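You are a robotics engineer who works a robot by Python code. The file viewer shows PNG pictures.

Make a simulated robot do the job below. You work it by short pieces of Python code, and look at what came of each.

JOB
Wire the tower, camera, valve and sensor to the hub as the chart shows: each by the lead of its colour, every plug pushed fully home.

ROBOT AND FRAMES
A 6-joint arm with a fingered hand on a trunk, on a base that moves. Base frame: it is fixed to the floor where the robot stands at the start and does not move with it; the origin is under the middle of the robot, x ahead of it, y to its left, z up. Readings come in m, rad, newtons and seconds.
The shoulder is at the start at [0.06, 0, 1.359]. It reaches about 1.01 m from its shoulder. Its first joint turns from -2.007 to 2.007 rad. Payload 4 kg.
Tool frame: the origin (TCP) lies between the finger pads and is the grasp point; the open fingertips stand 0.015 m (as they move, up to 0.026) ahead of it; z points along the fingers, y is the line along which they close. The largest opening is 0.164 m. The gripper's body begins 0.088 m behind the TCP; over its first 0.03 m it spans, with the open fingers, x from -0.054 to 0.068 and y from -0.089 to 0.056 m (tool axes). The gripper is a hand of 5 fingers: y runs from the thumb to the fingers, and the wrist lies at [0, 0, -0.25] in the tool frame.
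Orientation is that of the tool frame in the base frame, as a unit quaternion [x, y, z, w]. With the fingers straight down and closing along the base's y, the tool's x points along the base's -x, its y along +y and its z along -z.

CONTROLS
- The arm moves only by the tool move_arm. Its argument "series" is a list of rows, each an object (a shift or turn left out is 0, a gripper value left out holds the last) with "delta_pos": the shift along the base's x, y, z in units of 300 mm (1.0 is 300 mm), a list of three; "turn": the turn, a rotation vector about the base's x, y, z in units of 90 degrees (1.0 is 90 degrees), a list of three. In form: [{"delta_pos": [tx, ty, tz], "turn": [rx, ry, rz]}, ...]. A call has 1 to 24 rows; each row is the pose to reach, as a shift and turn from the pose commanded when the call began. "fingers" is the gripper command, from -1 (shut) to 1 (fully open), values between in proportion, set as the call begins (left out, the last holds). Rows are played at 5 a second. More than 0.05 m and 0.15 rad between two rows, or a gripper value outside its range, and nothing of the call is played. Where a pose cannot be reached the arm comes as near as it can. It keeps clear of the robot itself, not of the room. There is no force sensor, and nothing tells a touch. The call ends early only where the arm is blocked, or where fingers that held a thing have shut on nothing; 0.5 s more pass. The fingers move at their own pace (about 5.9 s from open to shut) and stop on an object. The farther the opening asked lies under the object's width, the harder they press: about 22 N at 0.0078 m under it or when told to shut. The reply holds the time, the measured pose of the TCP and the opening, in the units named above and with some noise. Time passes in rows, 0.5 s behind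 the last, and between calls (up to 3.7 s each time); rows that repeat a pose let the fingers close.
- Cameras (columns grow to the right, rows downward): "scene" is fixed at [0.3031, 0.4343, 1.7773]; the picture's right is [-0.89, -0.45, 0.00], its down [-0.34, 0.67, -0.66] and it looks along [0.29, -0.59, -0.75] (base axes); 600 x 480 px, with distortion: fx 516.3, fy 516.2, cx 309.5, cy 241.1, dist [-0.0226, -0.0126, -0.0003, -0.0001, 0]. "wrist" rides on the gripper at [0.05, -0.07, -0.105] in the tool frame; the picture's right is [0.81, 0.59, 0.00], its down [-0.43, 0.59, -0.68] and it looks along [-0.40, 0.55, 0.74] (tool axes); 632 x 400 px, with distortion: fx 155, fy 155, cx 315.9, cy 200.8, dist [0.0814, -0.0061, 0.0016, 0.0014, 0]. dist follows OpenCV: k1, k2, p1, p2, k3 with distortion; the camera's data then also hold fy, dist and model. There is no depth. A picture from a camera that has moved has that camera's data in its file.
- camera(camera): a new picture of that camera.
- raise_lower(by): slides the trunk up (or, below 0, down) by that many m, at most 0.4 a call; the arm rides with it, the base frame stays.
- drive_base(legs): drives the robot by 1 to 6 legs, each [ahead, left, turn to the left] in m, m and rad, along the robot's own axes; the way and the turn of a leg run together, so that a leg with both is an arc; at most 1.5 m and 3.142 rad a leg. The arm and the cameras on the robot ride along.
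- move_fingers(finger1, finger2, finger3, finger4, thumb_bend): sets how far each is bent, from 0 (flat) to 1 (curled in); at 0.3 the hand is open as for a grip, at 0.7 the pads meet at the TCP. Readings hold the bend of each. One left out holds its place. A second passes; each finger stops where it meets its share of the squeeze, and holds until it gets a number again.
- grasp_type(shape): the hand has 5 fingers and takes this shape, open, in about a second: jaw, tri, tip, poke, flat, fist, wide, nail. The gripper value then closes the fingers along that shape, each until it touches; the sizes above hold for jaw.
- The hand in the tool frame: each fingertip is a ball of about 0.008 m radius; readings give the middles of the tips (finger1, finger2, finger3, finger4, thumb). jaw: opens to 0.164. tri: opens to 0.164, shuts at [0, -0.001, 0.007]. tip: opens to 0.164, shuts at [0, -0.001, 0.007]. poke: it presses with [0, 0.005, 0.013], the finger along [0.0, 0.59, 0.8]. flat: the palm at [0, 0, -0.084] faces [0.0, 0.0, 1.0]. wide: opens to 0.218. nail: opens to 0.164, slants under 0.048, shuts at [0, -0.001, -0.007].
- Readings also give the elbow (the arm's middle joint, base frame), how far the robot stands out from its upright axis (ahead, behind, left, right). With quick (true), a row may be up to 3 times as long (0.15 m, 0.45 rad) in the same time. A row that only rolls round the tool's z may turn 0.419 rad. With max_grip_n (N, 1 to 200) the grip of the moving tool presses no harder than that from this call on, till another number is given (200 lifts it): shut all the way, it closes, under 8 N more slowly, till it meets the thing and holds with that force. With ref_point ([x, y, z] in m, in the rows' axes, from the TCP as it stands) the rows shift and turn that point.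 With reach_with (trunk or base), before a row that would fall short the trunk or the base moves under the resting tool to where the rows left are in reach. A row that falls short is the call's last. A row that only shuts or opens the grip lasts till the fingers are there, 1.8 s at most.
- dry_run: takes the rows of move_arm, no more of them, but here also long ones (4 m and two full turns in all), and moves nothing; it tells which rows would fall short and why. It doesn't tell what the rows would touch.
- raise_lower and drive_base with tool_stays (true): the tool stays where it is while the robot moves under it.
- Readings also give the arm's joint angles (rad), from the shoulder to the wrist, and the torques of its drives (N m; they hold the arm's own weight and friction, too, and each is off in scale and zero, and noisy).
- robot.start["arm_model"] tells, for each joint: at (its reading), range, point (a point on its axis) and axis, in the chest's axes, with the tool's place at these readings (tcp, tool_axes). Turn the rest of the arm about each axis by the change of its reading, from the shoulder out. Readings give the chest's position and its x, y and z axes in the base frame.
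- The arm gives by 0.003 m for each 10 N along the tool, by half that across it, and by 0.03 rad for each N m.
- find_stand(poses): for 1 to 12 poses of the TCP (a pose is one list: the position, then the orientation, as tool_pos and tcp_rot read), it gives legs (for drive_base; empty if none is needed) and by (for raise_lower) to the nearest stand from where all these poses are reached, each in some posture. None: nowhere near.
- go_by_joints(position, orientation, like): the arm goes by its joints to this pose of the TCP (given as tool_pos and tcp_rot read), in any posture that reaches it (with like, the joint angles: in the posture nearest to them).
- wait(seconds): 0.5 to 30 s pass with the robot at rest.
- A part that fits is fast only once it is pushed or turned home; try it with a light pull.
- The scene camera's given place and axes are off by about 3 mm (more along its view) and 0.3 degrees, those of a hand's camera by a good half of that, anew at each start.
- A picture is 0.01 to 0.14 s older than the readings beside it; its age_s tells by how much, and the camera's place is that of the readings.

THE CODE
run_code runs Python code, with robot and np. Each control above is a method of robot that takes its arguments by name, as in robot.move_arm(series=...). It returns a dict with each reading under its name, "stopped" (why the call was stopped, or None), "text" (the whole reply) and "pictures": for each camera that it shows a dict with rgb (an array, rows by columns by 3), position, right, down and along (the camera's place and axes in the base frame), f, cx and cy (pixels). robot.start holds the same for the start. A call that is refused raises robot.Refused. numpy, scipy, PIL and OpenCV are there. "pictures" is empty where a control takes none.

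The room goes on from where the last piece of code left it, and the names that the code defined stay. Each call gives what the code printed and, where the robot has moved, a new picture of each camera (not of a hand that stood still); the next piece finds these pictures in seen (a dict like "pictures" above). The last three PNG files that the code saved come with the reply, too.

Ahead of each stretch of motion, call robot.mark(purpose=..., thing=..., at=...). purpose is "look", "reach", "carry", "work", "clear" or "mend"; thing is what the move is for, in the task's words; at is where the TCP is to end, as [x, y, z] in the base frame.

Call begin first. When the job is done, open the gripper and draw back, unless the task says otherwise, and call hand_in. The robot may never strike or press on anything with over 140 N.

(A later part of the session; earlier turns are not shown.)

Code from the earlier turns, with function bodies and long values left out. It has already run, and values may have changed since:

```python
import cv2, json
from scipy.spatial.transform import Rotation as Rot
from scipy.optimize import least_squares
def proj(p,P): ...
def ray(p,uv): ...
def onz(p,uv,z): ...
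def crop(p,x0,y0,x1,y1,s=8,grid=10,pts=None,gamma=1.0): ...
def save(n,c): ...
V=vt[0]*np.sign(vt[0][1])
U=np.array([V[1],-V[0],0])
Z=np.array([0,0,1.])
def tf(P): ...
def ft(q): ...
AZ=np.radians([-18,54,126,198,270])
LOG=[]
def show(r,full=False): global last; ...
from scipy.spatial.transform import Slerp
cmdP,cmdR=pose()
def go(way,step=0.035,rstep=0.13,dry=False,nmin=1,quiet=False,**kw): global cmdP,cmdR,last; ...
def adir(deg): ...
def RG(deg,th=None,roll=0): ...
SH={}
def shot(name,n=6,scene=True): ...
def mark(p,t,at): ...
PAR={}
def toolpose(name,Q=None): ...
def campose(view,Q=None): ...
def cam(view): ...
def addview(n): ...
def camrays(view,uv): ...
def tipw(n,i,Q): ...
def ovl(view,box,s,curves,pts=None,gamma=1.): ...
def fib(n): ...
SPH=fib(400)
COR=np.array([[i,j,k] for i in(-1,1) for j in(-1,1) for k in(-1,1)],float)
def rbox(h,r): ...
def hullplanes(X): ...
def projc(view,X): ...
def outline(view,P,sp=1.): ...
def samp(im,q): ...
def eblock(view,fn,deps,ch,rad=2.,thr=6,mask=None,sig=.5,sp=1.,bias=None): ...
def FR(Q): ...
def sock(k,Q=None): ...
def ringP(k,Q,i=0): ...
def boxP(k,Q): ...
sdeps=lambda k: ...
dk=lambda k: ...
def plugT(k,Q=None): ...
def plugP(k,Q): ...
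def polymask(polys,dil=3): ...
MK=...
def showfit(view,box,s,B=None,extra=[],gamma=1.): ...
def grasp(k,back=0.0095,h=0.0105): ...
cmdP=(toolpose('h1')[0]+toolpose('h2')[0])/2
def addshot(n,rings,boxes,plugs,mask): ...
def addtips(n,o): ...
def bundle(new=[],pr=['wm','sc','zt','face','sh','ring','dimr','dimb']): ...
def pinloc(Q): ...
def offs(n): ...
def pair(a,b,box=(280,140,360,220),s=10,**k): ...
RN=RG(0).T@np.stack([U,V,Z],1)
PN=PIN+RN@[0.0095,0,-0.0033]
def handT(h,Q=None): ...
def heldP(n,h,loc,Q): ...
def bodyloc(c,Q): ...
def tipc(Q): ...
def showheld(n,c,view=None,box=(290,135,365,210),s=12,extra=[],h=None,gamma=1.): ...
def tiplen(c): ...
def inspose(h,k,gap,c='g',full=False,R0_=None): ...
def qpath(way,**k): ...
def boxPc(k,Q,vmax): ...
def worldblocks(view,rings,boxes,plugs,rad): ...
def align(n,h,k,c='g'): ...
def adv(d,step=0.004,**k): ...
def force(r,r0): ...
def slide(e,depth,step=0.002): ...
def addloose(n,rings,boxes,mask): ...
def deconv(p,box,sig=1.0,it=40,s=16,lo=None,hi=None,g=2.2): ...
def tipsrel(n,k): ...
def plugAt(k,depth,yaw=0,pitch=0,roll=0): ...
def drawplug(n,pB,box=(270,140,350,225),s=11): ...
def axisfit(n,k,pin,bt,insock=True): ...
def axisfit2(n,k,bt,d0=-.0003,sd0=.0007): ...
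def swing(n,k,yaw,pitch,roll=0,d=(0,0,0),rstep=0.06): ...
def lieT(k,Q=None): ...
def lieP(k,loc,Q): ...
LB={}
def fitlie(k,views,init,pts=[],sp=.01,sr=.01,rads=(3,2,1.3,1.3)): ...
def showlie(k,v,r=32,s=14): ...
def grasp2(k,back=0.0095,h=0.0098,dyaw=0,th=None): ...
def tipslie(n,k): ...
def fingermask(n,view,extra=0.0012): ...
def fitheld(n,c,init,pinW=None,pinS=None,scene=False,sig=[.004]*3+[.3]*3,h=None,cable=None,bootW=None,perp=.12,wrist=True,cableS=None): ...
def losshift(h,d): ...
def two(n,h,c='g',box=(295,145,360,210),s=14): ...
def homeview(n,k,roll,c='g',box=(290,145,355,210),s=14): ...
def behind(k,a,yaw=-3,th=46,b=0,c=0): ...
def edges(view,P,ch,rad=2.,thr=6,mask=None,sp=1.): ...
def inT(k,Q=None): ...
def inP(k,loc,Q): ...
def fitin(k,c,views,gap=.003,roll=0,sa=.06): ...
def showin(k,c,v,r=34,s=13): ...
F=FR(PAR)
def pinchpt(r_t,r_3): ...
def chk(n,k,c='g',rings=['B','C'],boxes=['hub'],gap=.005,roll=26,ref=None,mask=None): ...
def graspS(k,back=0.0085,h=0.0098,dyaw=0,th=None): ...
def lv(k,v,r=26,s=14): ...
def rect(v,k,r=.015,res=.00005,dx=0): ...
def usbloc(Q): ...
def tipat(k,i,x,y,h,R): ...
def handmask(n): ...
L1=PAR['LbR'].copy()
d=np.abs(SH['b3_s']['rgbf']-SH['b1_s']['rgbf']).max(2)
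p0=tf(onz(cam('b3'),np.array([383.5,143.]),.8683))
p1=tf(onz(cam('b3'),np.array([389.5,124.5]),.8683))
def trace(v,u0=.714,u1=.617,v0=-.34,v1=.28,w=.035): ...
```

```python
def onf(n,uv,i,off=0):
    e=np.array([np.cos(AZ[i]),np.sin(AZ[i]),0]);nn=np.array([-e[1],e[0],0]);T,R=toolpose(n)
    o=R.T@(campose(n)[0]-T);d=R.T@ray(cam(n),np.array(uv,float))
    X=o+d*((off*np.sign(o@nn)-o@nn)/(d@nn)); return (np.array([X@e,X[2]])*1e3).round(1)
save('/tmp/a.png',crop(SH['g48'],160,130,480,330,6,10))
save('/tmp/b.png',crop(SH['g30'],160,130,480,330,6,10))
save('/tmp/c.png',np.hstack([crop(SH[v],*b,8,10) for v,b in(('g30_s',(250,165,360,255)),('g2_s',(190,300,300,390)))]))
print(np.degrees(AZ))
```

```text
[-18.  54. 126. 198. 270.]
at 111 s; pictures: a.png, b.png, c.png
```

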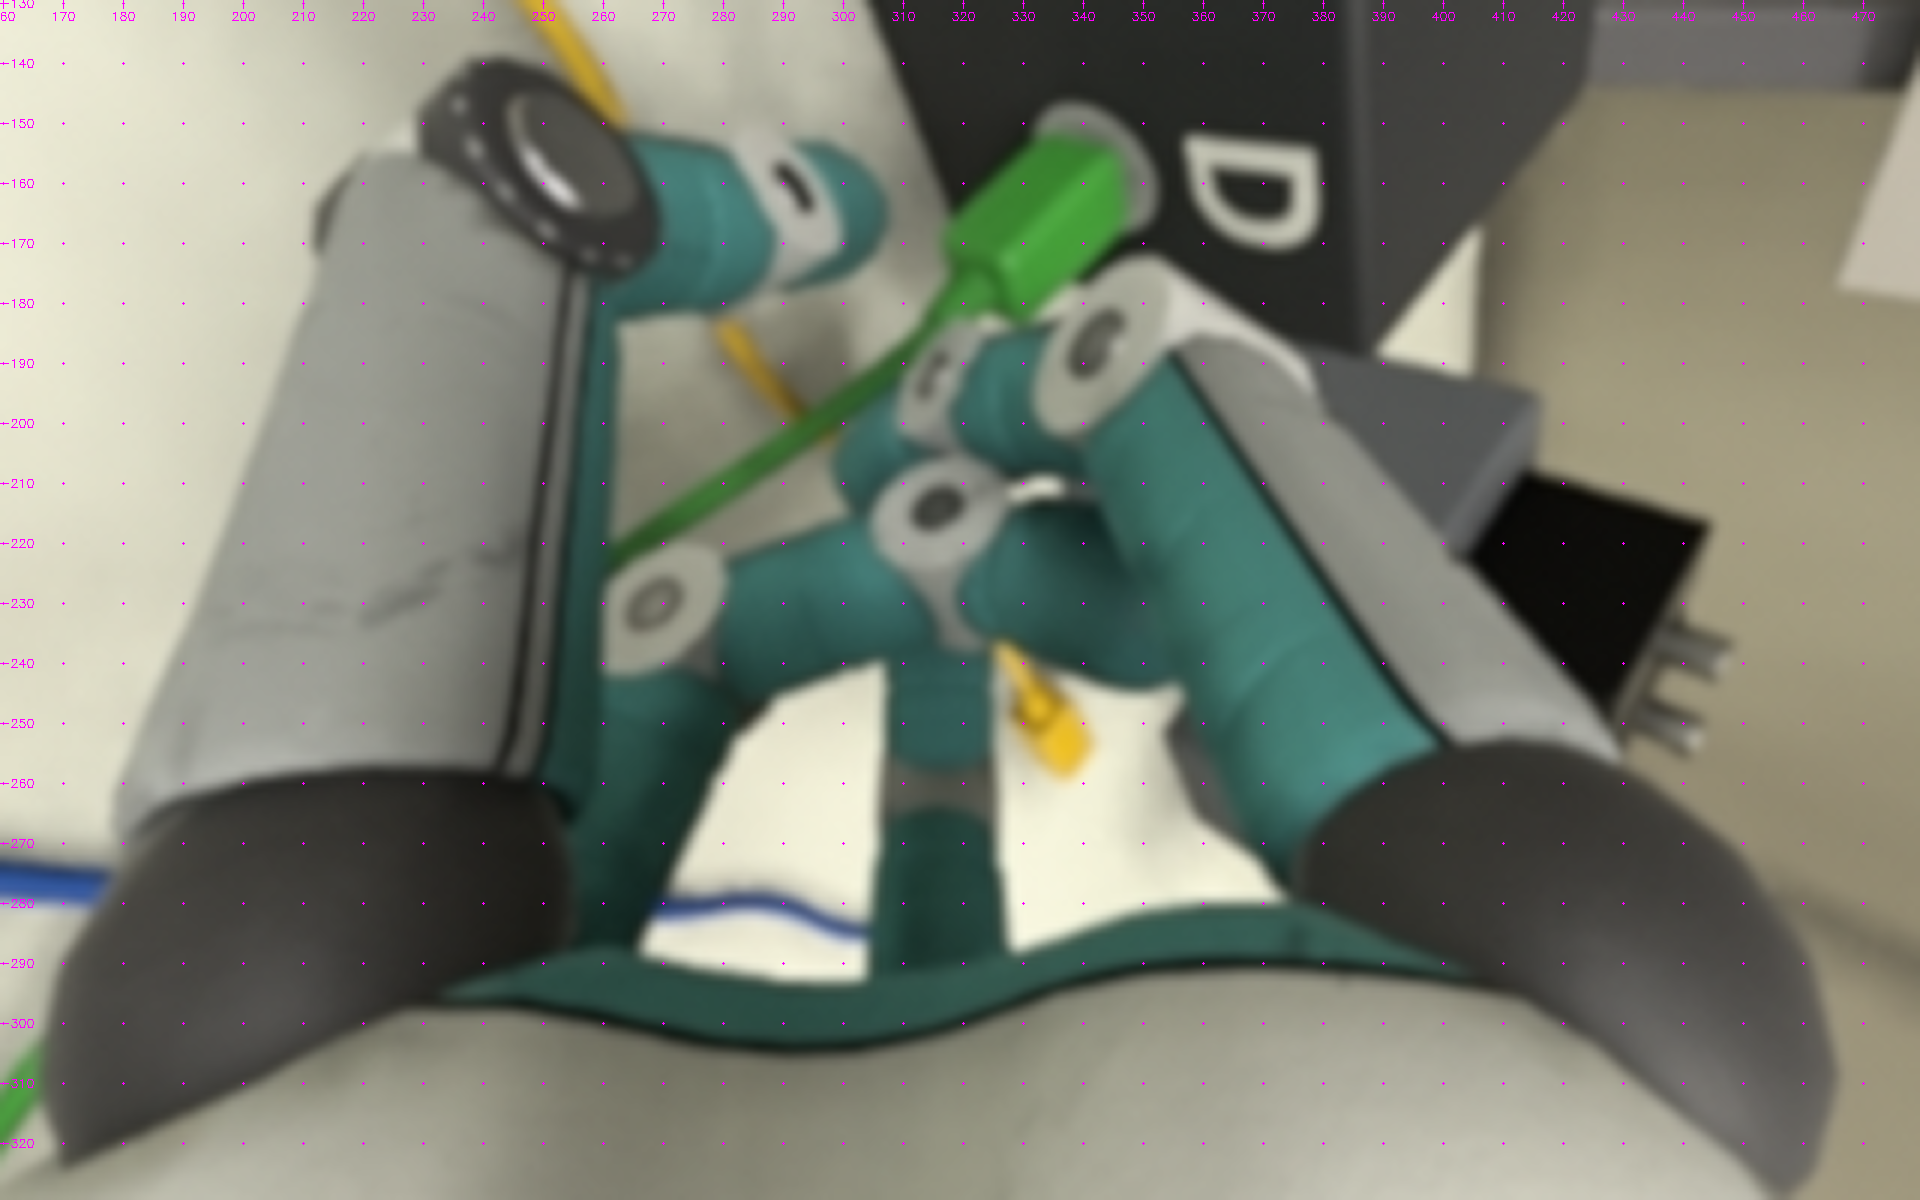

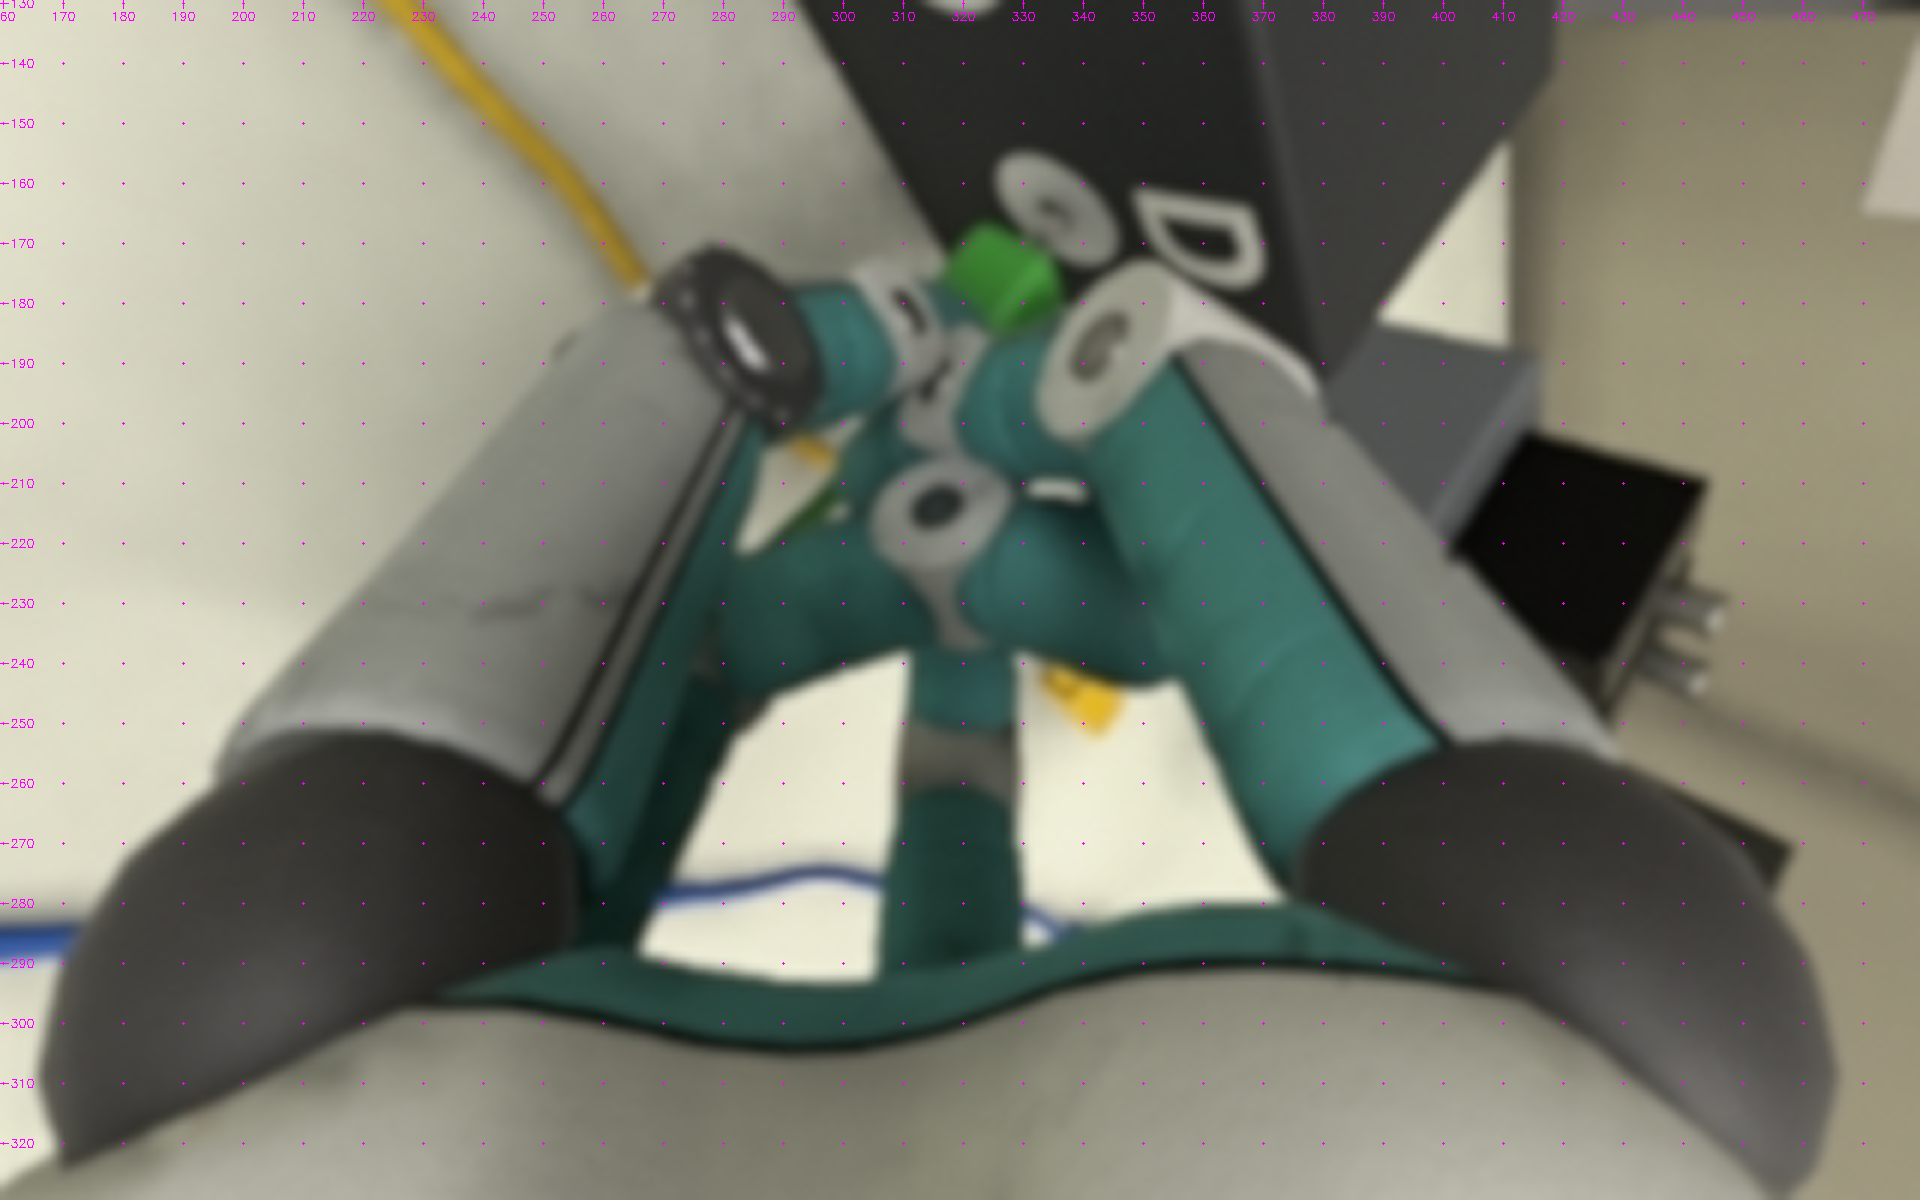

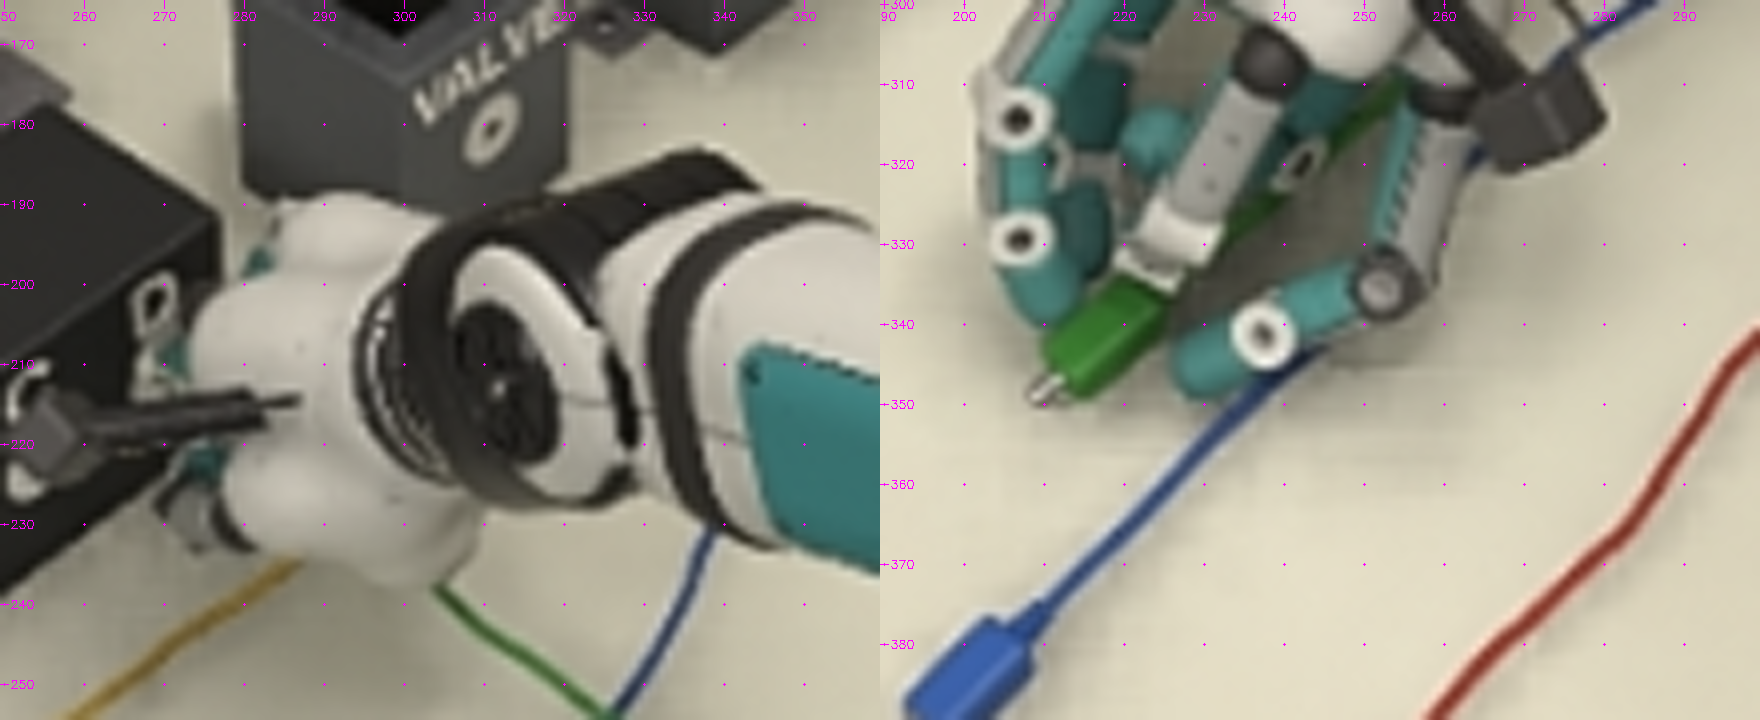

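```python
for n,i,pp in(('g48',4,[(255,155),(292,161)]),('g30',4,[(285.5,185),(311,181)]),('g48',0,[(342,186.5),(315,192)]),('g48',3,[(268.5,230),(315.5,214)])):
    t=np.array(SH[n]['r']['fingertips'][i]);e=np.array([np.cos(AZ[i]),np.sin(AZ[i]),0])
    for o in(.009,.011): 
        J=[onf(n,uv,i,o) for uv in pp]+[np.array([t@e,t[2]])*1e3];print(n,i,o,[j.round(1).tolist() for j in J],np.linalg.norm(np.diff(J,axis=0),axis=1).round(1))
print('base',onf('g48',(212,300),4),onf('g48',(420,297),0))
for uv in[(207,314),(207,329.5)]:
    T,R=toolpose('g2');i=1;e=np.array([np.cos(AZ[i]),np.sin(AZ[i]),0]);nn=np.array([-e[1],e[0],0]);o=R.T@(campose('g2_s')[0]-T);d=R.T@ray(cam('g2_s'),np.array(uv,float));X=o+d*((.01*np.sign(o@nn)-o@nn)/(d@nn));print('f2',(np.array([X@e,X[2]])*1e3).round(1),SH['g2']['r']['fingertips'][1])
```

```text
g48 4 0.009 [[58.4, -39.8], [38.2, -14.7], [25.5, 5.7]] [32.2 24. ]
g48 4 0.011 [[58.9, -43.0], [39.7, -19.1], [25.5, 5.7]] [30.7 28.6]
g30 4 0.009 [[38.9, -40.8], [18.2, -13.7], [0.8, 2.9]] [34.1 24. ]
g30 4 0.011 [[40.3, -44.0], [20.6, -18.2], [0.8, 2.9]] [32.5 28.9]
g48 0 0.009 [[36.3, -39.4], [11.5, -19.6], [-11.5, -13.4]] [31.7 23.8]
g48 0 0.011 [[37.9, -42.6], [14.3, -23.8], [-11.5, -13.4]] [30.2 27.8]
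g48 3 0.009 [[30.7, -41.1], [-2.7, -36.1], [-21.2, -46.6]] [33.8 21.3]
g48 3 0.011 [[29.1, -42.8], [-3.4, -38.0], [-21.2, -46.6]] [32.9 19.8]
base [ 45.9 -91.4] [ 46.4 -90.9]
f2 [ 50.6 -39.7] [0.0109, 0.015, 0.007]
f2 [36.2 -8.6] [0.0109, 0.015, 0.007]
at 111 s; pictures: none, as the robot has not moved
```

```python
for h in [k for k in PAR if k.startswith('H')]:
    n=h[1:]
    if n not in SH: continue
    tp=np.array(SH[n]['r']['fingertips']);a,Bm=handT(h);d=PAR[h]
    print(h,SH[n]['r']['time'],(d[:3]*1e3).round(1),np.degrees(d[3:]).round(1),'f1,f2,f3,th',((tp[[0,1,2,4]]-a)@Bm*1e3).round(1).tolist())
print(PN,RN.round(3))
def fingerpts(i,t):
    e=np.array([np.cos(AZ[i]),np.sin(AZ[i]),0]);r,z=t@e,t[2];k=0. if i==4 else .8
    def ch(q):
        a=np.cumsum([q[0],q[1],k*q[1]]);return np.vstack([[.046,-.092],[.046,-.092]+np.cumsum(np.c_[-np.sin(a),np.cos(a)]*np.array([[.053],[.033],[.0235]]),0)])
    q=least_squares(lambda q:(ch(q)[-1]-[r,z])*1e3,[0,.6]).x;J=ch(q);J3=J[:,:1]*e+J[:,1:]*[0,0,1.]
    rad=[.013,.0115,.010,.008];out=[]
    for j in range(3):
        for s in np.linspace(0,1,5): out.append(np.r_[J3[j]*(1-s)+J3[j+1]*s,rad[j]*(1-s)+rad[j+1]*s])
    out+= [np.r_[.043*e+[0,0,z],.015] for z in(-.105,-.12,-.135)]
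    return np.array(out)
def handmodel(tips):
    M={n:fingerpts(i,np.array(tips[i])) for i,n in enumerate(['f1','f2','f3','f4','th'])}
    M['palm']=np.array([[0,0,z,.045] for z in(-.13,-.16,-.2,-.25)]);M['cam']=np.array([[.05,-.07,-.112,.018],[.035,-.05,-.125,.008]]);return M
def clear(P,R,tips=None,plugs=[],verbose=True):
    M=handmodel(last['fingertips'] if tips is None else tips);F=FR(PAR);res={}
    def bd(X,c,h): d=np.abs((X-c)@F)-h;return np.linalg.norm(np.maximum(d,0),axis=1)+np.minimum(d.max(1),0)
    for n,m in M.items():
        X=P+m[:,:3]@R.T;r=m[:,3];o={'table':(X[:,2]-PAR['zt'][0]-r).min()}
        for k in['tower','camera','hub','valve','sensor']:
            b=boxP(k,PAR);c=b.mean(0);h=np.abs((b-c)@F).max(0);o[k]=(bd(X,c,h)-r).min()
            if k!='hub': o[k+'top']=(bd(X,c+[0,0,.0445+TOPS[k][2]],np.array(TOPS[k]))-r).min()
        for k in plugs: o['plug'+k]=(bd(X,sock(k)-.02*F[:,0],np.array([.02,.008,.008]))-r).min()
        for k,v in o.items():
            if k not in res or v<res[k][0]: res[k]=(v,n)
    if verbose: print({k:(round(v*1e3,1),n) for k,(v,n) in res.items() if v<.03})
    return res
TOPS={'tower':[.028,.028,.11],'camera':[.055,.025,.05],'valve':[.032,.032,.022],'sensor':[.012,.03,.04]}
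for ro in(55,65,75):
    tp=SH['g30']['r']['fingertips'];a,B=handT('Hg30' if 'Hg30' in PAR else 'Hg29');d=PAR['Hg30' if 'Hg30' in PAR else 'Hg29']
    B2=RN@Rot.from_euler('ZYX',[d[5],d[4],np.radians(-ro)]).as_matrix();R=F@B2.T;P=sock('B')-.005*F[:,0]-R@(a+B2[:,0]*.015)
    print(ro);clear(P,R,tp,['D'])
    qpath([(cmdP+[0,0,.05],cmdR),(ft([.68,-.18,.96]),RG(-45,roll=.45)),(P-.03*U,R),(P,R)])
print(PAR['box'],[tf(boxP(k,PAR).mean(0)).round(3) for k in['tower','camera','hub','valve','sensor']])
```

```text
Hg3 22.1 [0. 5. 0.] [0.  0.  9.7] f1,f2,f3,th [[-26.4, -7.5, 14.5], [2.0, -16.5, 17.0], [-9.8, -13.7, 4.7], [-6.7, 15.0, 1.3]]
Hg4 23.9 [0. 5. 0.] [-17.2   0.    5.7] f1,f2,f3,th [[-27.7, -12.2, 11.7], [3.1, -20.6, 11.5], [-8.6, -13.7, 4.5], [-7.4, 15.7, 4.7]]
Hg5 27.4 [0.2 6.1 2.7] [-16.9  -1.8   4.5] f1,f2,f3,th [[-27.4, -13.2, 9.5], [3.6, -20.7, 8.6], [-8.5, -14.2, 1.9], [-8.2, 15.2, 1.9]]
Hg7 30.0 [-2.4  6.4  2.7] [-17.2  -1.8   3.9] f1,f2,f3,th [[-24.7, -14.0, 9.1], [6.4, -21.2, 8.2], [-6.8, -13.9, 1.2], [-5.8, 14.7, 1.8]]
Hg19 48.7 [  2. -12.  -2.] [28.6  0.   8.6] f1,f2,f3,th [[-28.1, 15.0, 12.4], [5.5, 6.0, 20.8], [-11.7, -10.8, 6.4], [-9.2, 15.8, 5.3]]
Hg26 61.3 [ 2. -9.  0.] [22.9  0.   8.6] f1,f2,f3,th [[-27.8, 11.2, 11.6], [2.7, 4.9, 17.8], [-8.2, -12.7, 5.9], [-9.3, 14.8, 4.0]]
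Hg27 63.3 [ 4.5 -8.5 -1.4] [14.5  1.7  7.7] f1,f2,f3,th [[-31.1, 7.6, 14.1], [-0.4, 2.5, 19.7], [-8.7, -14.0, 6.7], [-12.8, 12.7, 8.1]]
Hg28 64.5 [ 4.5 -8.5 -1.4] [14.5  1.7  7.7] f1,f2,f3,th [[-31.1, 7.6, 14.1], [-0.4, 2.5, 19.7], [-9.5, -13.5, 5.8], [-12.3, 13.4, 7.6]]
[-2.30914277e-04 -9.66439790e-05  1.59730759e-02] [[ 0.684  0.309  0.661]
 [ 0.222 -0.951  0.215]
 [ 0.695  0.    -0.719]]
Traceback (most recent call last):
  File "code90", line 35, in <module>
    tp=SH['g30']['r']['fingertips'];a,B=handT('Hg30' if 'Hg30' in PAR else 'Hg29');d=PAR['Hg30' if 'Hg30' in PAR else 'Hg29']
                                        ~~~~~^^^^^^^^^^^^^^^^^^^^^^^^^^^^^^^^^^^^^
  File "code22", line 5, in handT
    d=(Q or PAR)[h];return PN+RN@d[:3],RN@Rot.from_euler('ZYX',[d[5],d[4],d[3]]).as_matrix()
      ~~~~~~~~~~^^^
KeyError: 'Hg29'
at 111 s; pictures: none, as the robot has not moved
```

```python
def tipv(i,r,z): return np.array([r*np.cos(AZ[i]),r*np.sin(AZ[i]),z])
tp=np.array(last['fingertips']);tp[4]=tipv(4,.001,.0035);tp[2]=tipv(2,.030,.0085)
def gripframe(tp,th=40):
    y=tp[4]-tp[2];y/=np.linalg.norm(y);x=RG(0,np.radians(th)).T@adir(0);x=x-y*(x@y);x/=np.linalg.norm(x);return (tp[4]+tp[2])/2,np.stack([x,y,np.cross(x,y)],1)
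m,G=gripframe(tp);print(Rot.from_matrix(RG(0)@G).as_euler('ZYX',degrees=True)-[np.degrees(np.arctan2(U[1],U[0])),0,0])
def yawR(deg): a=adir(deg);return np.stack([a,np.cross(Z,a),Z],1)
p,_=lieT('bR');ya=np.degrees(PAR['LbR'][2])
for s in(0,.01,.02,.03):
    W=yawR(ya);R=W@G.T;c=p-.008*W[:,0]-s*W[:,1];c[2]=.8607+.009;P=c-R@m
    print(s,tf(P).round(3));clear(P,R,tp,['D']);qpath([(P,R)])
R=F@Rot.from_euler('x',90,degrees=True).as_matrix()@G.T;P=sock('B')-.028*F[:,0]-R@m;clear(P,R,tp,['D'])
qpath([(cmdP+[0,0,.05],cmdR),(ft([.68,-.18,.96]),RG(-45,roll=.45)),(P-.03*U,R),(P,R)])
print(PAR['box'],[tf(boxP(k,PAR).mean(0)).round(3) for k in['tower','camera','hub','valve','sensor']]);clear(cmdP,cmdR);print(tf(cmdP))
```

```text
[-6.38959887  2.07328644 17.90365121]
0 [ 0.726 -0.367  0.873]
{'table': (np.float64(1.0), 'f3'), 'valve': (np.float64(20.4), 'th'), 'valvetop': (np.float64(24.0), 'palm'), 'sensor': (np.float64(14.1), 'cam'), 'sensortop': (np.float64(26.3), 'cam')}
3 rows min [ 0.68  0.61  0.    1.14 -0.79  1.11  2.46] max [ 0.71  0.73  0.    1.29 -0.76  1.25  2.64] maxstep 0.09 err 0.0
0.01 [ 0.716 -0.367  0.873]
{'table': (np.float64(1.0), 'f3'), 'valve': (np.float64(20.5), 'cam'), 'valvetop': (np.float64(28.6), 'cam'), 'sensor': (np.float64(14.1), 'cam')}
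3 rows min [ 0.68  0.6   0.    1.19 -0.8   1.1   2.47] max [ 0.71  0.7   0.    1.31 -0.76  1.23  2.65] maxstep 0.09 err 0.0
0.02 [ 0.706 -0.367  0.873]
{'table': (np.float64(1.0), 'f3'), 'valve': (np.float64(21.6), 'cam'), 'sensor': (np.float64(15.4), 'cam')}
3 rows min [ 0.69  0.59  0.    1.24 -0.81  1.1   2.48] max [ 0.71  0.67  0.    1.32 -0.76  1.21  2.65] maxstep 0.08 err 0.0
0.03 [ 0.696 -0.367  0.873]
{'table': (np.float64(1.0), 'f3'), 'valve': (np.float64(24.9), 'cam'), 'sensor': (np.float64(19.4), 'cam')}
3 rows min [ 0.7   0.58  0.    1.29 -0.81  1.09  2.49] max [ 0.72  0.64  0.    1.33 -0.76  1.2   2.65] maxstep 0.08 err 0.0
{'table': (np.float64(-0.8), 'f3'), 'hub': (np.float64(0.3), 'f2'), 'plugD': (np.float64(-4.4), 'f2')}
19 rows min [ 0.72 -0.1   0.    1.3  -0.73  0.38  0.21] max [0.8  0.53 0.   2.17 1.66 1.25 2.69] maxstep 0.37 err 0.0
[0.0792593  0.08939505 0.07357429 0.20862026] [array([0.86 , 0.364, 0.905]), array([0.859, 0.214, 0.905]), array([ 0.857, -0.005,  0.905]), array([ 0.856, -0.225,  0.905]), array([ 0.855, -0.375,  0.905])]
{'table': (np.float64(11.1), 'th')}
[ 0.70435072 -0.36992741  0.89026051]
at 111 s; pictures: none, as the robot has not moved
```

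```python
def cl(P,R,tp,pl=['D'],lim=.025): return {k:(round(float(v)*1e3,1),n) for k,(v,n) in clear(P,R,tp,pl,False).items() if v<lim}
def config(th,rt,zt,z3,ex,f2r=.0225):
    tp=np.array(last['fingertips']);tp[4]=tipv(4,rt,zt);tp[1]=tipv(1,f2r,.007)
    r3=least_squares(lambda r:[(np.linalg.norm(tipv(2,r[0],z3)-tp[4])-.028)*1e3],[.03]).x[0];tp[2]=tipv(2,r3,z3)
    m,G=gripframe(tp,th);G=G@Rot.from_euler('x',ex,degrees=True).as_matrix();return tp,m,G,r3
for th in(40,47,54):
  for rt,zt in((.001,.0035),(-.001,0.0)):
    for ex in(0,6):
        tp,m,G,r3=config(th,rt,zt,.0095,ex)
        e=Rot.from_matrix(yawR(0).T@RG(0,np.radians(th))@G).as_euler('ZYX',degrees=True).round(0)
        W=yawR(ya);R=W@G.T;c=p-.008*W[:,0]-.02*W[:,1];c[2]=.8607+.009+.014*np.radians(ex);P=c-R@m
        R2=F@Rot.from_euler('x',90,degrees=True).as_matrix()@G.T;P2=sock('B')-.029*F[:,0]-R2@m
        M=handmodel(tp);o={}
        for n in('f1','f2'):
            X=(M[n][:,:3]-m)@G+[-.008,0,.0015];d=np.abs(X)-[.015,.0076,.0076];o[n]=round(float((np.linalg.norm(np.maximum(d,0),axis=1)-M[n][:,3]).min())*1e3,1)
            if n=='f1': o['cab']=round(float((np.hypot(X[:,1],X[:,2])-M[n][:,3]-.003).min())*1e3,1)
        print(th,rt,ex,'r3 %.1f'%(r3*1e3),e,o,'\n   pick',cl(P,R,tp),'\n   sock',cl(P2,R2,tp))
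```

```text
40 0.001 0 r3 26.5 [-4.  2. 20.] {'f1': 1.6, 'cab': 1.6, 'f2': -0.5} 
   pick {'table': (1.0, 'f3'), 'valve': (24.7, 'cam'), 'sensor': (10.8, 'cam')} 
   sock {'table': (3.9, 'f3'), 'hub': (2.0, 'f2'), 'plugD': (-3.2, 'f2')}
40 0.001 6 r3 26.5 [-4.  2. 26.] {'f1': 1.6, 'cab': 1.5, 'f2': -1.2} 
   pick {'table': (1.0, 'th'), 'valve': (24.4, 'cam'), 'valvetop': (17.5, 'palm'), 'sensor': (10.3, 'cam')} 
   sock {'table': (8.2, 'f3'), 'hub': (2.0, 'f2'), 'plugD': (3.9, 'f2')}
40 -0.001 0 r3 27.1 [-1.  1. 27.] {'f1': 0.6, 'cab': 1.2, 'f2': -3.0} 
   pick {'table': (-0.5, 'th'), 'valve': (19.5, 'palm'), 'valvetop': (5.6, 'palm'), 'sensor': (2.3, 'cam')} 
   sock {'table': (11.2, 'f3'), 'hub': (1.0, 'f2'), 'plugD': (7.4, 'f2')}
40 -0.001 6 r3 27.1 [-1.  1. 33.] {'f1': 0.7, 'cab': 1.0, 'f2': -3.7} 
   pick {'table': (-5.1, 'th'), 'valve': (6.9, 'palm'), 'valvetop': (-9.2, 'palm'), 'sensor': (2.3, 'cam')} 
   sock {'table': (14.1, 'f3'), 'hub': (1.0, 'f2'), 'plugD': (15.9, 'f2')}
47 0.001 0 r3 26.5 [-2.  1. 21.] {'f1': 1.8, 'cab': 0.1, 'f2': 1.3} 
   pick {'table': (1.0, 'f3'), 'valve': (17.1, 'cam'), 'sensor': (18.4, 'cam')} 
   sock {'table': (3.9, 'f3'), 'hub': (6.2, 'f2'), 'plugD': (3.8, 'f2')}
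47 0.001 6 r3 26.5 [-2.  1. 27.] {'f1': 1.9, 'cab': -0.0, 'f2': 0.7} 
   pick {'table': (0.5, 'th'), 'valve': (16.7, 'cam'), 'valvetop': (13.2, 'palm'), 'sensor': (18.0, 'cam')} 
   sock {'table': (7.7, 'f3'), 'hub': (6.2, 'f2'), 'plugD': (8.3, 'f2')}
47 -0.001 0 r3 27.1 [ 2. -1. 27.] {'f1': 1.1, 'cab': 0.3, 'f2': -1.1} 
   pick {'table': (-4.4, 'th'), 'valve': (14.9, 'palm'), 'valvetop': (-3.0, 'palm'), 'sensor': (7.7, 'cam')} 
   sock {'table': (11.2, 'f3'), 'hub': (4.6, 'f2'), 'plugD': (10.6, 'f2')}
47 -0.001 6 r3 27.1 [ 2. -1. 33.] {'f1': 1.2, 'cab': 0.2, 'f2': -1.8} 
   pick {'table': (-9.0, 'th'), 'valve': (0.7, 'palm'), 'valvetop': (-20.8, 'palm'), 'sensor': (7.7, 'cam')} 
   sock {'table': (13.9, 'f3'), 'hub': (4.6, 'f2'), 'plugD': (17.1, 'f2')}
54 0.001 0 r3 26.5 [ 0. -0. 21.] {'f1': 2.2, 'cab': -1.3, 'f2': 3.0} 
   pick {'table': (-0.3, 'f4'), 'valve': (10.4, 'cam')} 
   sock {'table': (3.9, 'f3'), 'hub': (8.0, 'f2'), 'plugD': (9.4, 'f2')}
54 0.001 6 r3 26.5 [ 0. -0. 27.] {'f1': 2.5, 'cab': -1.4, 'f2': 2.4} 
   pick {'table': (-3.5, 'th'), 'valve': (10.0, 'cam'), 'valvetop': (13.0, 'palm'), 'sensor': (24.7, 'cam')} 
   sock {'table': (7.2, 'f3'), 'hub': (8.0, 'f2'), 'plugD': (12.1, 'f2')}
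54 -0.001 0 r3 27.1 [ 5. -2. 27.] {'f1': 1.4, 'cab': -0.4, 'f2': 0.7} 
   pick {'table': (-8.3, 'th'), 'valve': (5.4, 'palm'), 'valvetop': (-7.2, 'palm'), 'sensor': (12.4, 'cam')} 
   sock {'table': (11.2, 'f3'), 'hub': (6.1, 'f2'), 'plugD': (13.4, 'f2')}
54 -0.001 6 r3 27.1 [ 5. -2. 33.] {'f1': 1.4, 'cab': -0.6, 'f2': -0.0} 
   pick {'table': (-12.8, 'th'), 'valve': (-7.4, 'palm'), 'valvetop': (-18.3, 'palm'), 'sensor': (12.4, 'cam')} 
   sock {'table': (13.7, 'f3'), 'hub': (6.1, 'f2'), 'plugD': (19.0, 'f2')}
at 111 s; pictures: none, as the robot has not moved
```

```python
def handmodel(tips):
    M={n:fingerpts(i,np.array(tips[i])) for i,n in enumerate(['f1','f2','f3','f4','th'])}
    M['palm']=np.array([[0,0,z,r] for z,r in((-.13,.045),(-.16,.042),(-.2,.035),(-.25,.038))]);M['cam']=np.array([[.05,-.07,-.112,.018],[.035,-.05,-.125,.008]]);return M
tp,m,G,r3=config(46,.001,.0035,.0095,3,.0235)
W=yawR(ya);R=W@G.T;c=p-.008*W[:,0]-.004*W[:,1];c[2]=.8607+.0097;P=c-R@m
print(cl(P,R,tp),tf(P),tf(cmdP))
Ph=P+[0,0,.030]-.012*U;print(cl(Ph,R,last['fingertips']),cl(P+[0,0,.012]+.008*U,R,tp));qpath([(Ph,R)])
print([((Ph+R@np.array(last['fingertips'][i])-p)@W*1e3).round(1) for i in(2,4)])
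mark('reach','right blue plug',P)
go([(cmdP+[0,0,.012]+.002*U,Slerp([0,1],Rot.from_matrix([cmdR,R]))(.3).as_matrix(),.01),(Ph,R)],rstep=.1)
show(robot.move_fingers(thumb_bend=.74,finger3=.575,finger2=.625))
shot('b4');addview('b4')
```

```text
{'table': (1.0, 'th'), 'valve': (14.8, 'cam'), 'valvetop': (17.6, 'palm'), 'sensor': (16.9, 'cam')} [ 0.72055388 -0.36673156  0.87248472] [ 0.70435072 -0.36992741  0.89026051]
{'table': (14.3, 'th'), 'valve': (18.7, 'cam'), 'sensor': (17.8, 'cam')} {'table': (13.0, 'th'), 'valve': (7.4, 'th'), 'valvetop': (12.2, 'palm'), 'sensor': (17.0, 'cam')}
4 rows min [ 0.65  0.59  0.    1.14 -0.91  1.11  2.49] max [ 0.71  0.72  0.    1.32 -0.77  1.36  2.69] maxstep 0.11 err 0.0
[array([ -9.1, -27.6,  33.8]), array([-11.3,  16.2,  14.6])]
t 113.0 stop None pos [0.5795, -0.5491, 0.9025] rot [0.713, -0.556, 0.017, 0.427] w 0.0223 fingers bend [0.82, 0.63, 0.62, 1.0, 0.61]
 tips [[-0.011, 0.0037, -0.0123], [0.0138, 0.0179, 0.0067], [-0.0144, 0.02, 0.0073], [0.0201, 0.0068, -0.0466], [0.0002, -0.0269, 0.0073]]
 q [0.649, 0.724, 0.0, 1.136, -0.909, 1.367, 2.482] tau [0.28, -23.97, 0.38, -10.3, -1.12, 0.29, 0.06] chest [0.106, 0.009, 0.9015]
 rows 5 err mm uvz [ 0.3 -0.5  0. ] mrad [-0.   7.4 -0.5]
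t 114.0 stop None pos [0.5799, -0.5491, 0.9023] rot [0.713, -0.556, 0.018, 0.427] w 0.0054 fingers bend [0.83, 0.62, 0.57, 1.0, 0.72]
 tips [[-0.0109, 0.0052, -0.0128], [0.0149, 0.0201, 0.0071], [-0.0205, 0.0282, 0.007], [0.0201, 0.0068, -0.0466], [-0.0003, -0.003, 0.0029]]
 q [0.649, 0.724, 0.0, 1.136, -0.908, 1.365, 2.484] tau [0.28, -24.18, -0.09, -10.51, -1.04, 0.31, 0.03] chest [0.106, 0.009, 0.9015]
at 114 s; pictures: scene, wrist
```

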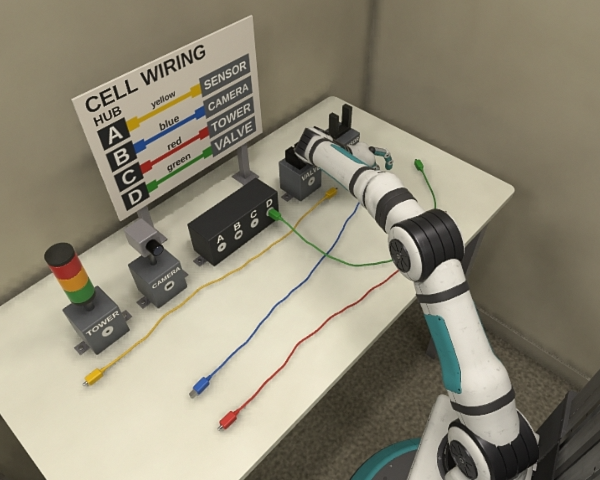

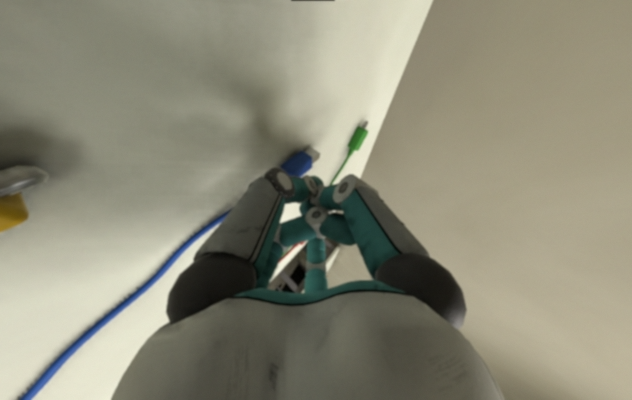

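```python
def drawhand(v,n=None,P=None,R=None,tips=None,box=None,s=8):
    if n: P,R=toolpose(n);tips=SH[n]['r']['fingertips']
    cs=[]
    for k,mm in handmodel(tips).items():
        for q in mm[[0,4,9,14,16,17]] if len(mm)>10 else mm:
            o=outline(v,P+R@q[:3]+q[3]*SPH)
            if o is not None: cs.append(o)
    for k in('valve','sensor','camera','tower'):
        b=boxP(k,PAR);cs.append(outline(v,b.mean(0)+[0,0,.0445+TOPS[k][2]]+(COR*TOPS[k])@F.T))
    return ovl(v,box,s,[c for c in cs if c is not None],None,1.)
def handmask(n,view=None,grow=.0012):
    view=view or n;m=np.zeros(SH[view]['rgb'].shape[:2],np.uint8);P,R=toolpose(n)
    for k,mm in handmodel(SH[n]['r']['fingertips']).items():
        if k in('th','f1'):
            for q in mm[2:15]:
                o=outline(view,P+R@q[:3]+(q[3]+grow)*SPH)
                if o is not None: cv2.fillPoly(m,[o.round().astype(np.int32)],1)
    return m
MK['b4']=handmask('b4');L3=PAR['LbR'].copy()
fitlie('bR',['b4'],list(L3[:3])+[0,-np.pi/2]);tipslie('b4','bR')
save('/tmp/a.png',lv('bR','b4'));save('/tmp/b.png',drawhand('b4_s','b4',box=(270,95,410,215)))
```

```text
bR [ 706.7 -377.9] yaw,pitch,roll [-87.6   0.  -90.1] sd [0.7  0.31] [4.1 0.6 0.6] []
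tips in plug f1,f2,f3,th [[-26.1, -39.7, -3.4], [8.5, -48.8, -6.6], [-13.5, -35.8, -32.4], [-9.4, -30.2, 4.3]]
at 114 s; pictures: a.png, b.png
```

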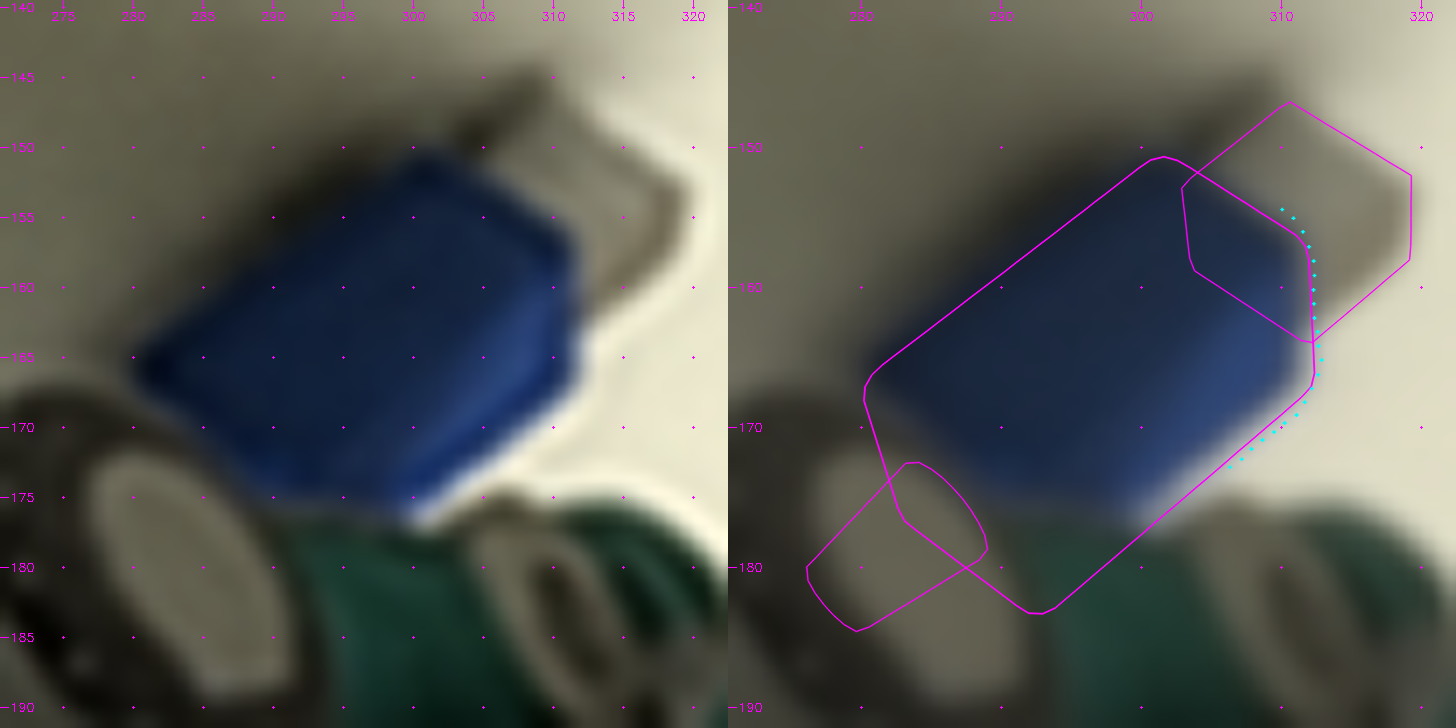

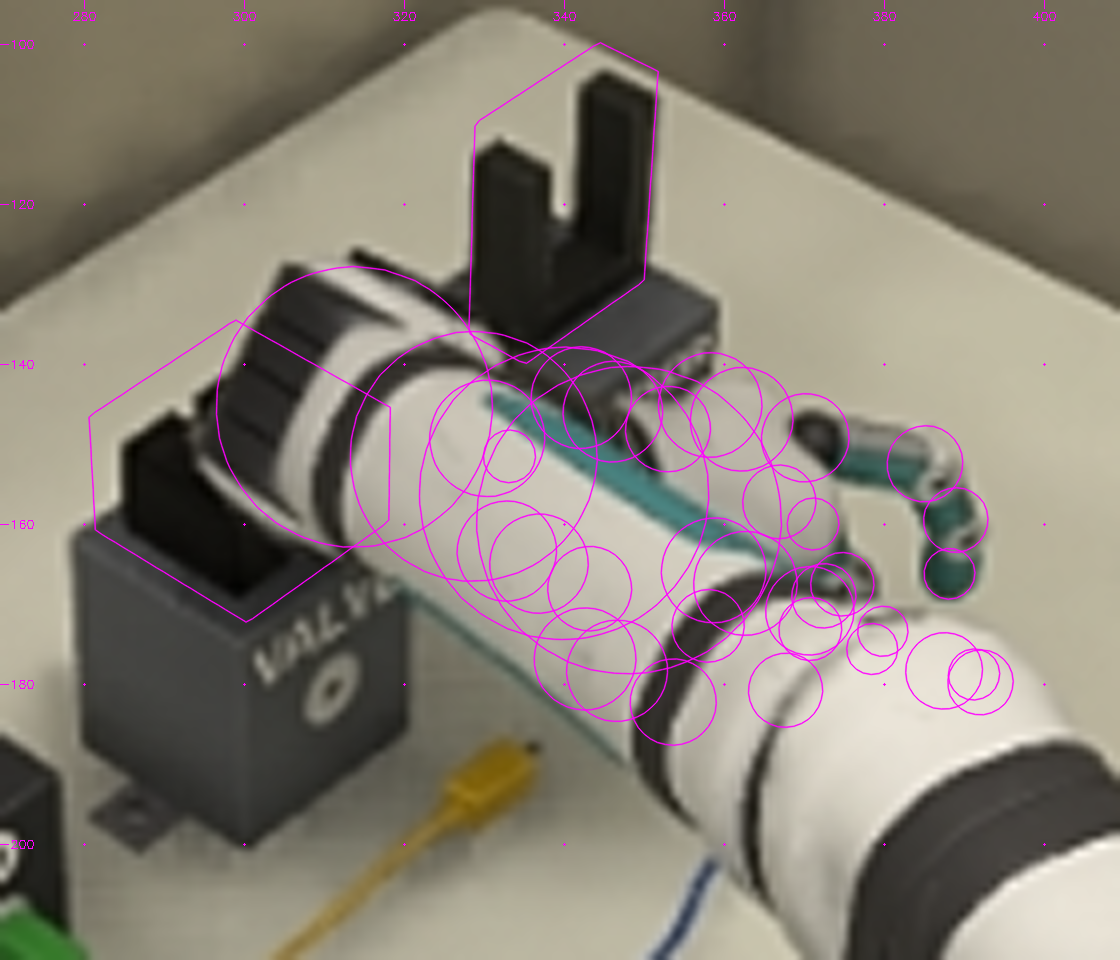

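```python
PAR['LbR'][:3]=[.7093,-.3773,np.radians(-90)];p,_=lieT('bR');off=offs('b4')
tth=tipv(4,.0015,.0027)
def thumbat(x,y,h):
    c=p+x*W[:,0]+y*W[:,1];c[2]=.8607+h;return c-R@tth-off
way=[(thumbat(-.007,.0172,.027),R,.008),(thumbat(-.007,.0175,.016),R,.005),(thumbat(-.007,.0165,.0095),R,.003)]
for w in way: print(cl(w[0]+off,R,tp))
go(way)
shot('b5');addview('b5');MK['b5']=handmask('b5');tipslie('b5','bR');print(force(last,SH['b4']['r']));LB['bR']=[]
save('/tmp/a.png',lv('bR','b5'))
```

```text
{'table': (18.8, 'th'), 'valve': (9.8, 'th'), 'valvetop': (14.6, 'palm'), 'sensor': (14.9, 'cam'), 'sensortop': (25.0, 'cam')}
{'table': (7.8, 'th'), 'valve': (9.5, 'th'), 'valvetop': (13.2, 'palm'), 'sensor': (14.9, 'cam')}
{'table': (1.3, 'th'), 'valve': (10.5, 'th'), 'valvetop': (12.8, 'palm'), 'sensor': (14.9, 'cam')}
t 115.8 stop None pos [0.5945, -0.5547, 0.8729] rot [0.713, -0.556, 0.018, 0.427] w 0.0054 fingers bend [0.83, 0.62, 0.57, 1.0, 0.72]
 tips [[-0.0109, 0.0052, -0.0128], [0.0149, 0.0201, 0.0071], [-0.0205, 0.0282, 0.007], [0.0201, 0.0068, -0.0466], [-0.0003, -0.003, 0.0029]]
 q [0.642, 0.798, 0.0, 1.086, -0.911, 1.356, 2.506] tau [0.93, -25.51, 0.26, -10.38, -1.11, 0.27, 0.07] chest [0.106, 0.009, 0.9015]
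 rows 7 err mm uvz [ 0.1  0.  -0.1] mrad [-1.2  5.9  0.4]
tips in plug f1,f2,f3,th [[-23.9, -10.3, 8.5], [10.7, -19.4, 6.8], [-10.2, -6.4, -20.0], [-7.7, -0.9, 16.9]]
[-0.3 -0.6  0.7]
at 116 s; pictures: scene, wrist, a.png
```

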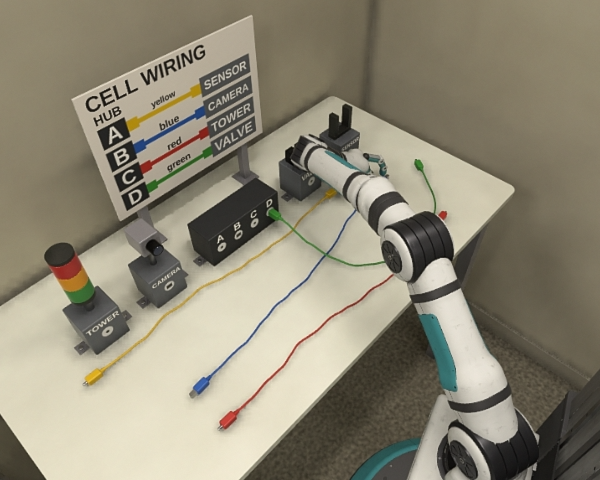

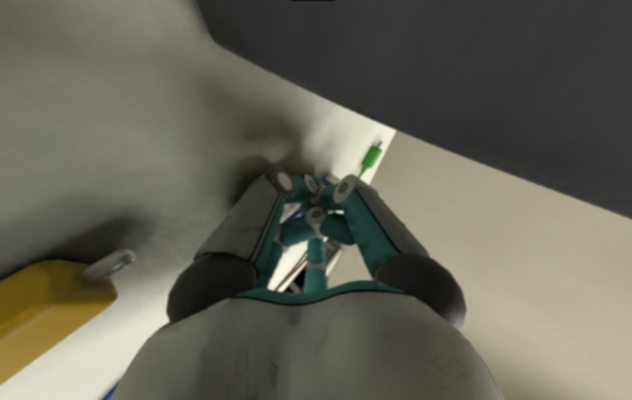

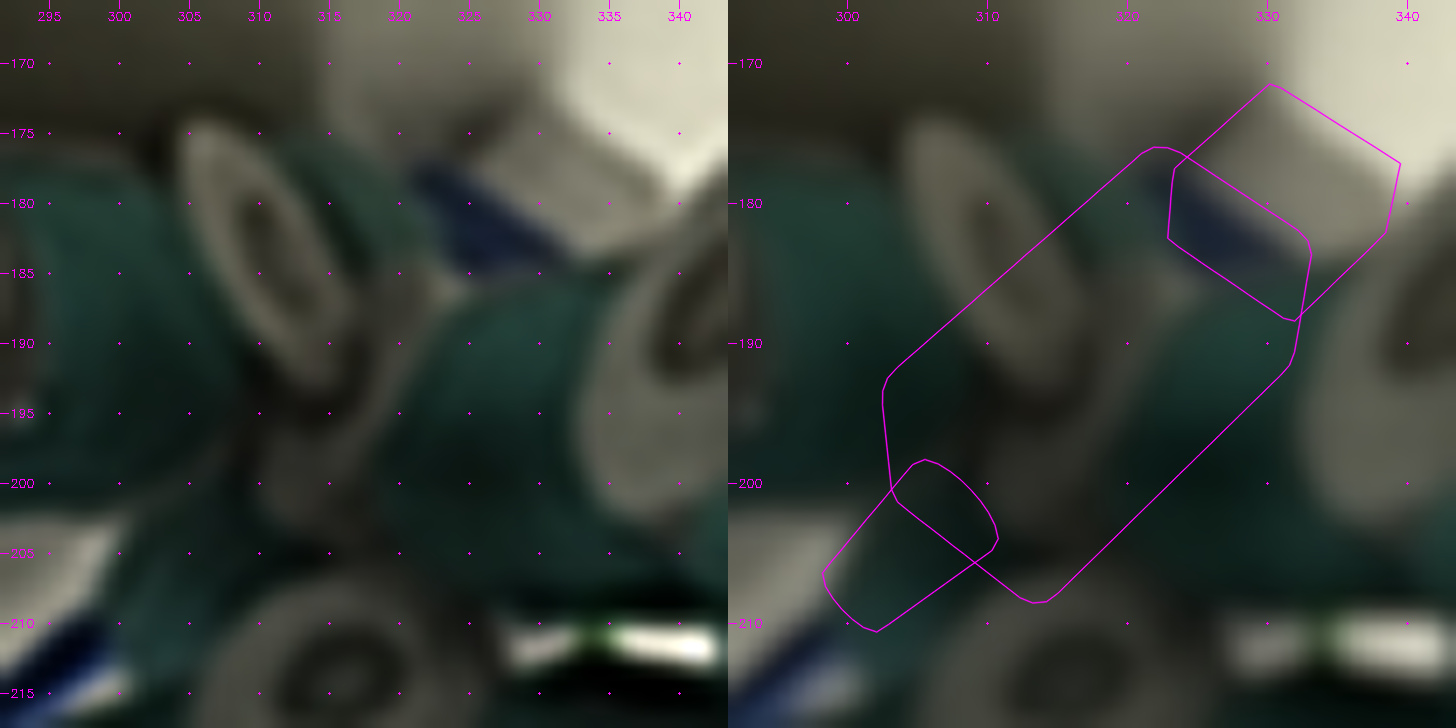

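```python
def grip():
    t=np.array(last['fingertips'])*1e3;print('bend',last['bend'],'f3',t[2].round(1),'r%.1f'%np.hypot(*t[2,:2]),'th',t[4].round(1),'d%.1f'%np.linalg.norm(t[2]-t[4]))
def fing(**k):
    global last
    r=robot.move_fingers(**k);last=r;LOG.append({k:v for k,v in r.items() if k!='pictures'});print('t',r['time'],r['stopped'],end=' ');grip()
fing(finger3=.68)
shot('b6');addview('b6');tipslie('b6','bR');print(force(last,SH['b5']['r']))
save('/tmp/a.png',lv('bR','b6'))
```

```text
t 117.1 None bend [0.82, 0.62, 0.59, 1.0, 0.73] f3 [-14.5  20.7  11. ] r25.3 th [-0.4 -2.6  3.2] d28.3
tips in plug f1,f2,f3,th [[-24.5, -10.3, 9.2], [10.5, -19.8, 6.7], [-5.4, -2.9, -11.8], [-7.6, -1.3, 16.4]]
[ 0.2  0.5 -0.7]
at 117 s; pictures: scene, wrist, a.png
```

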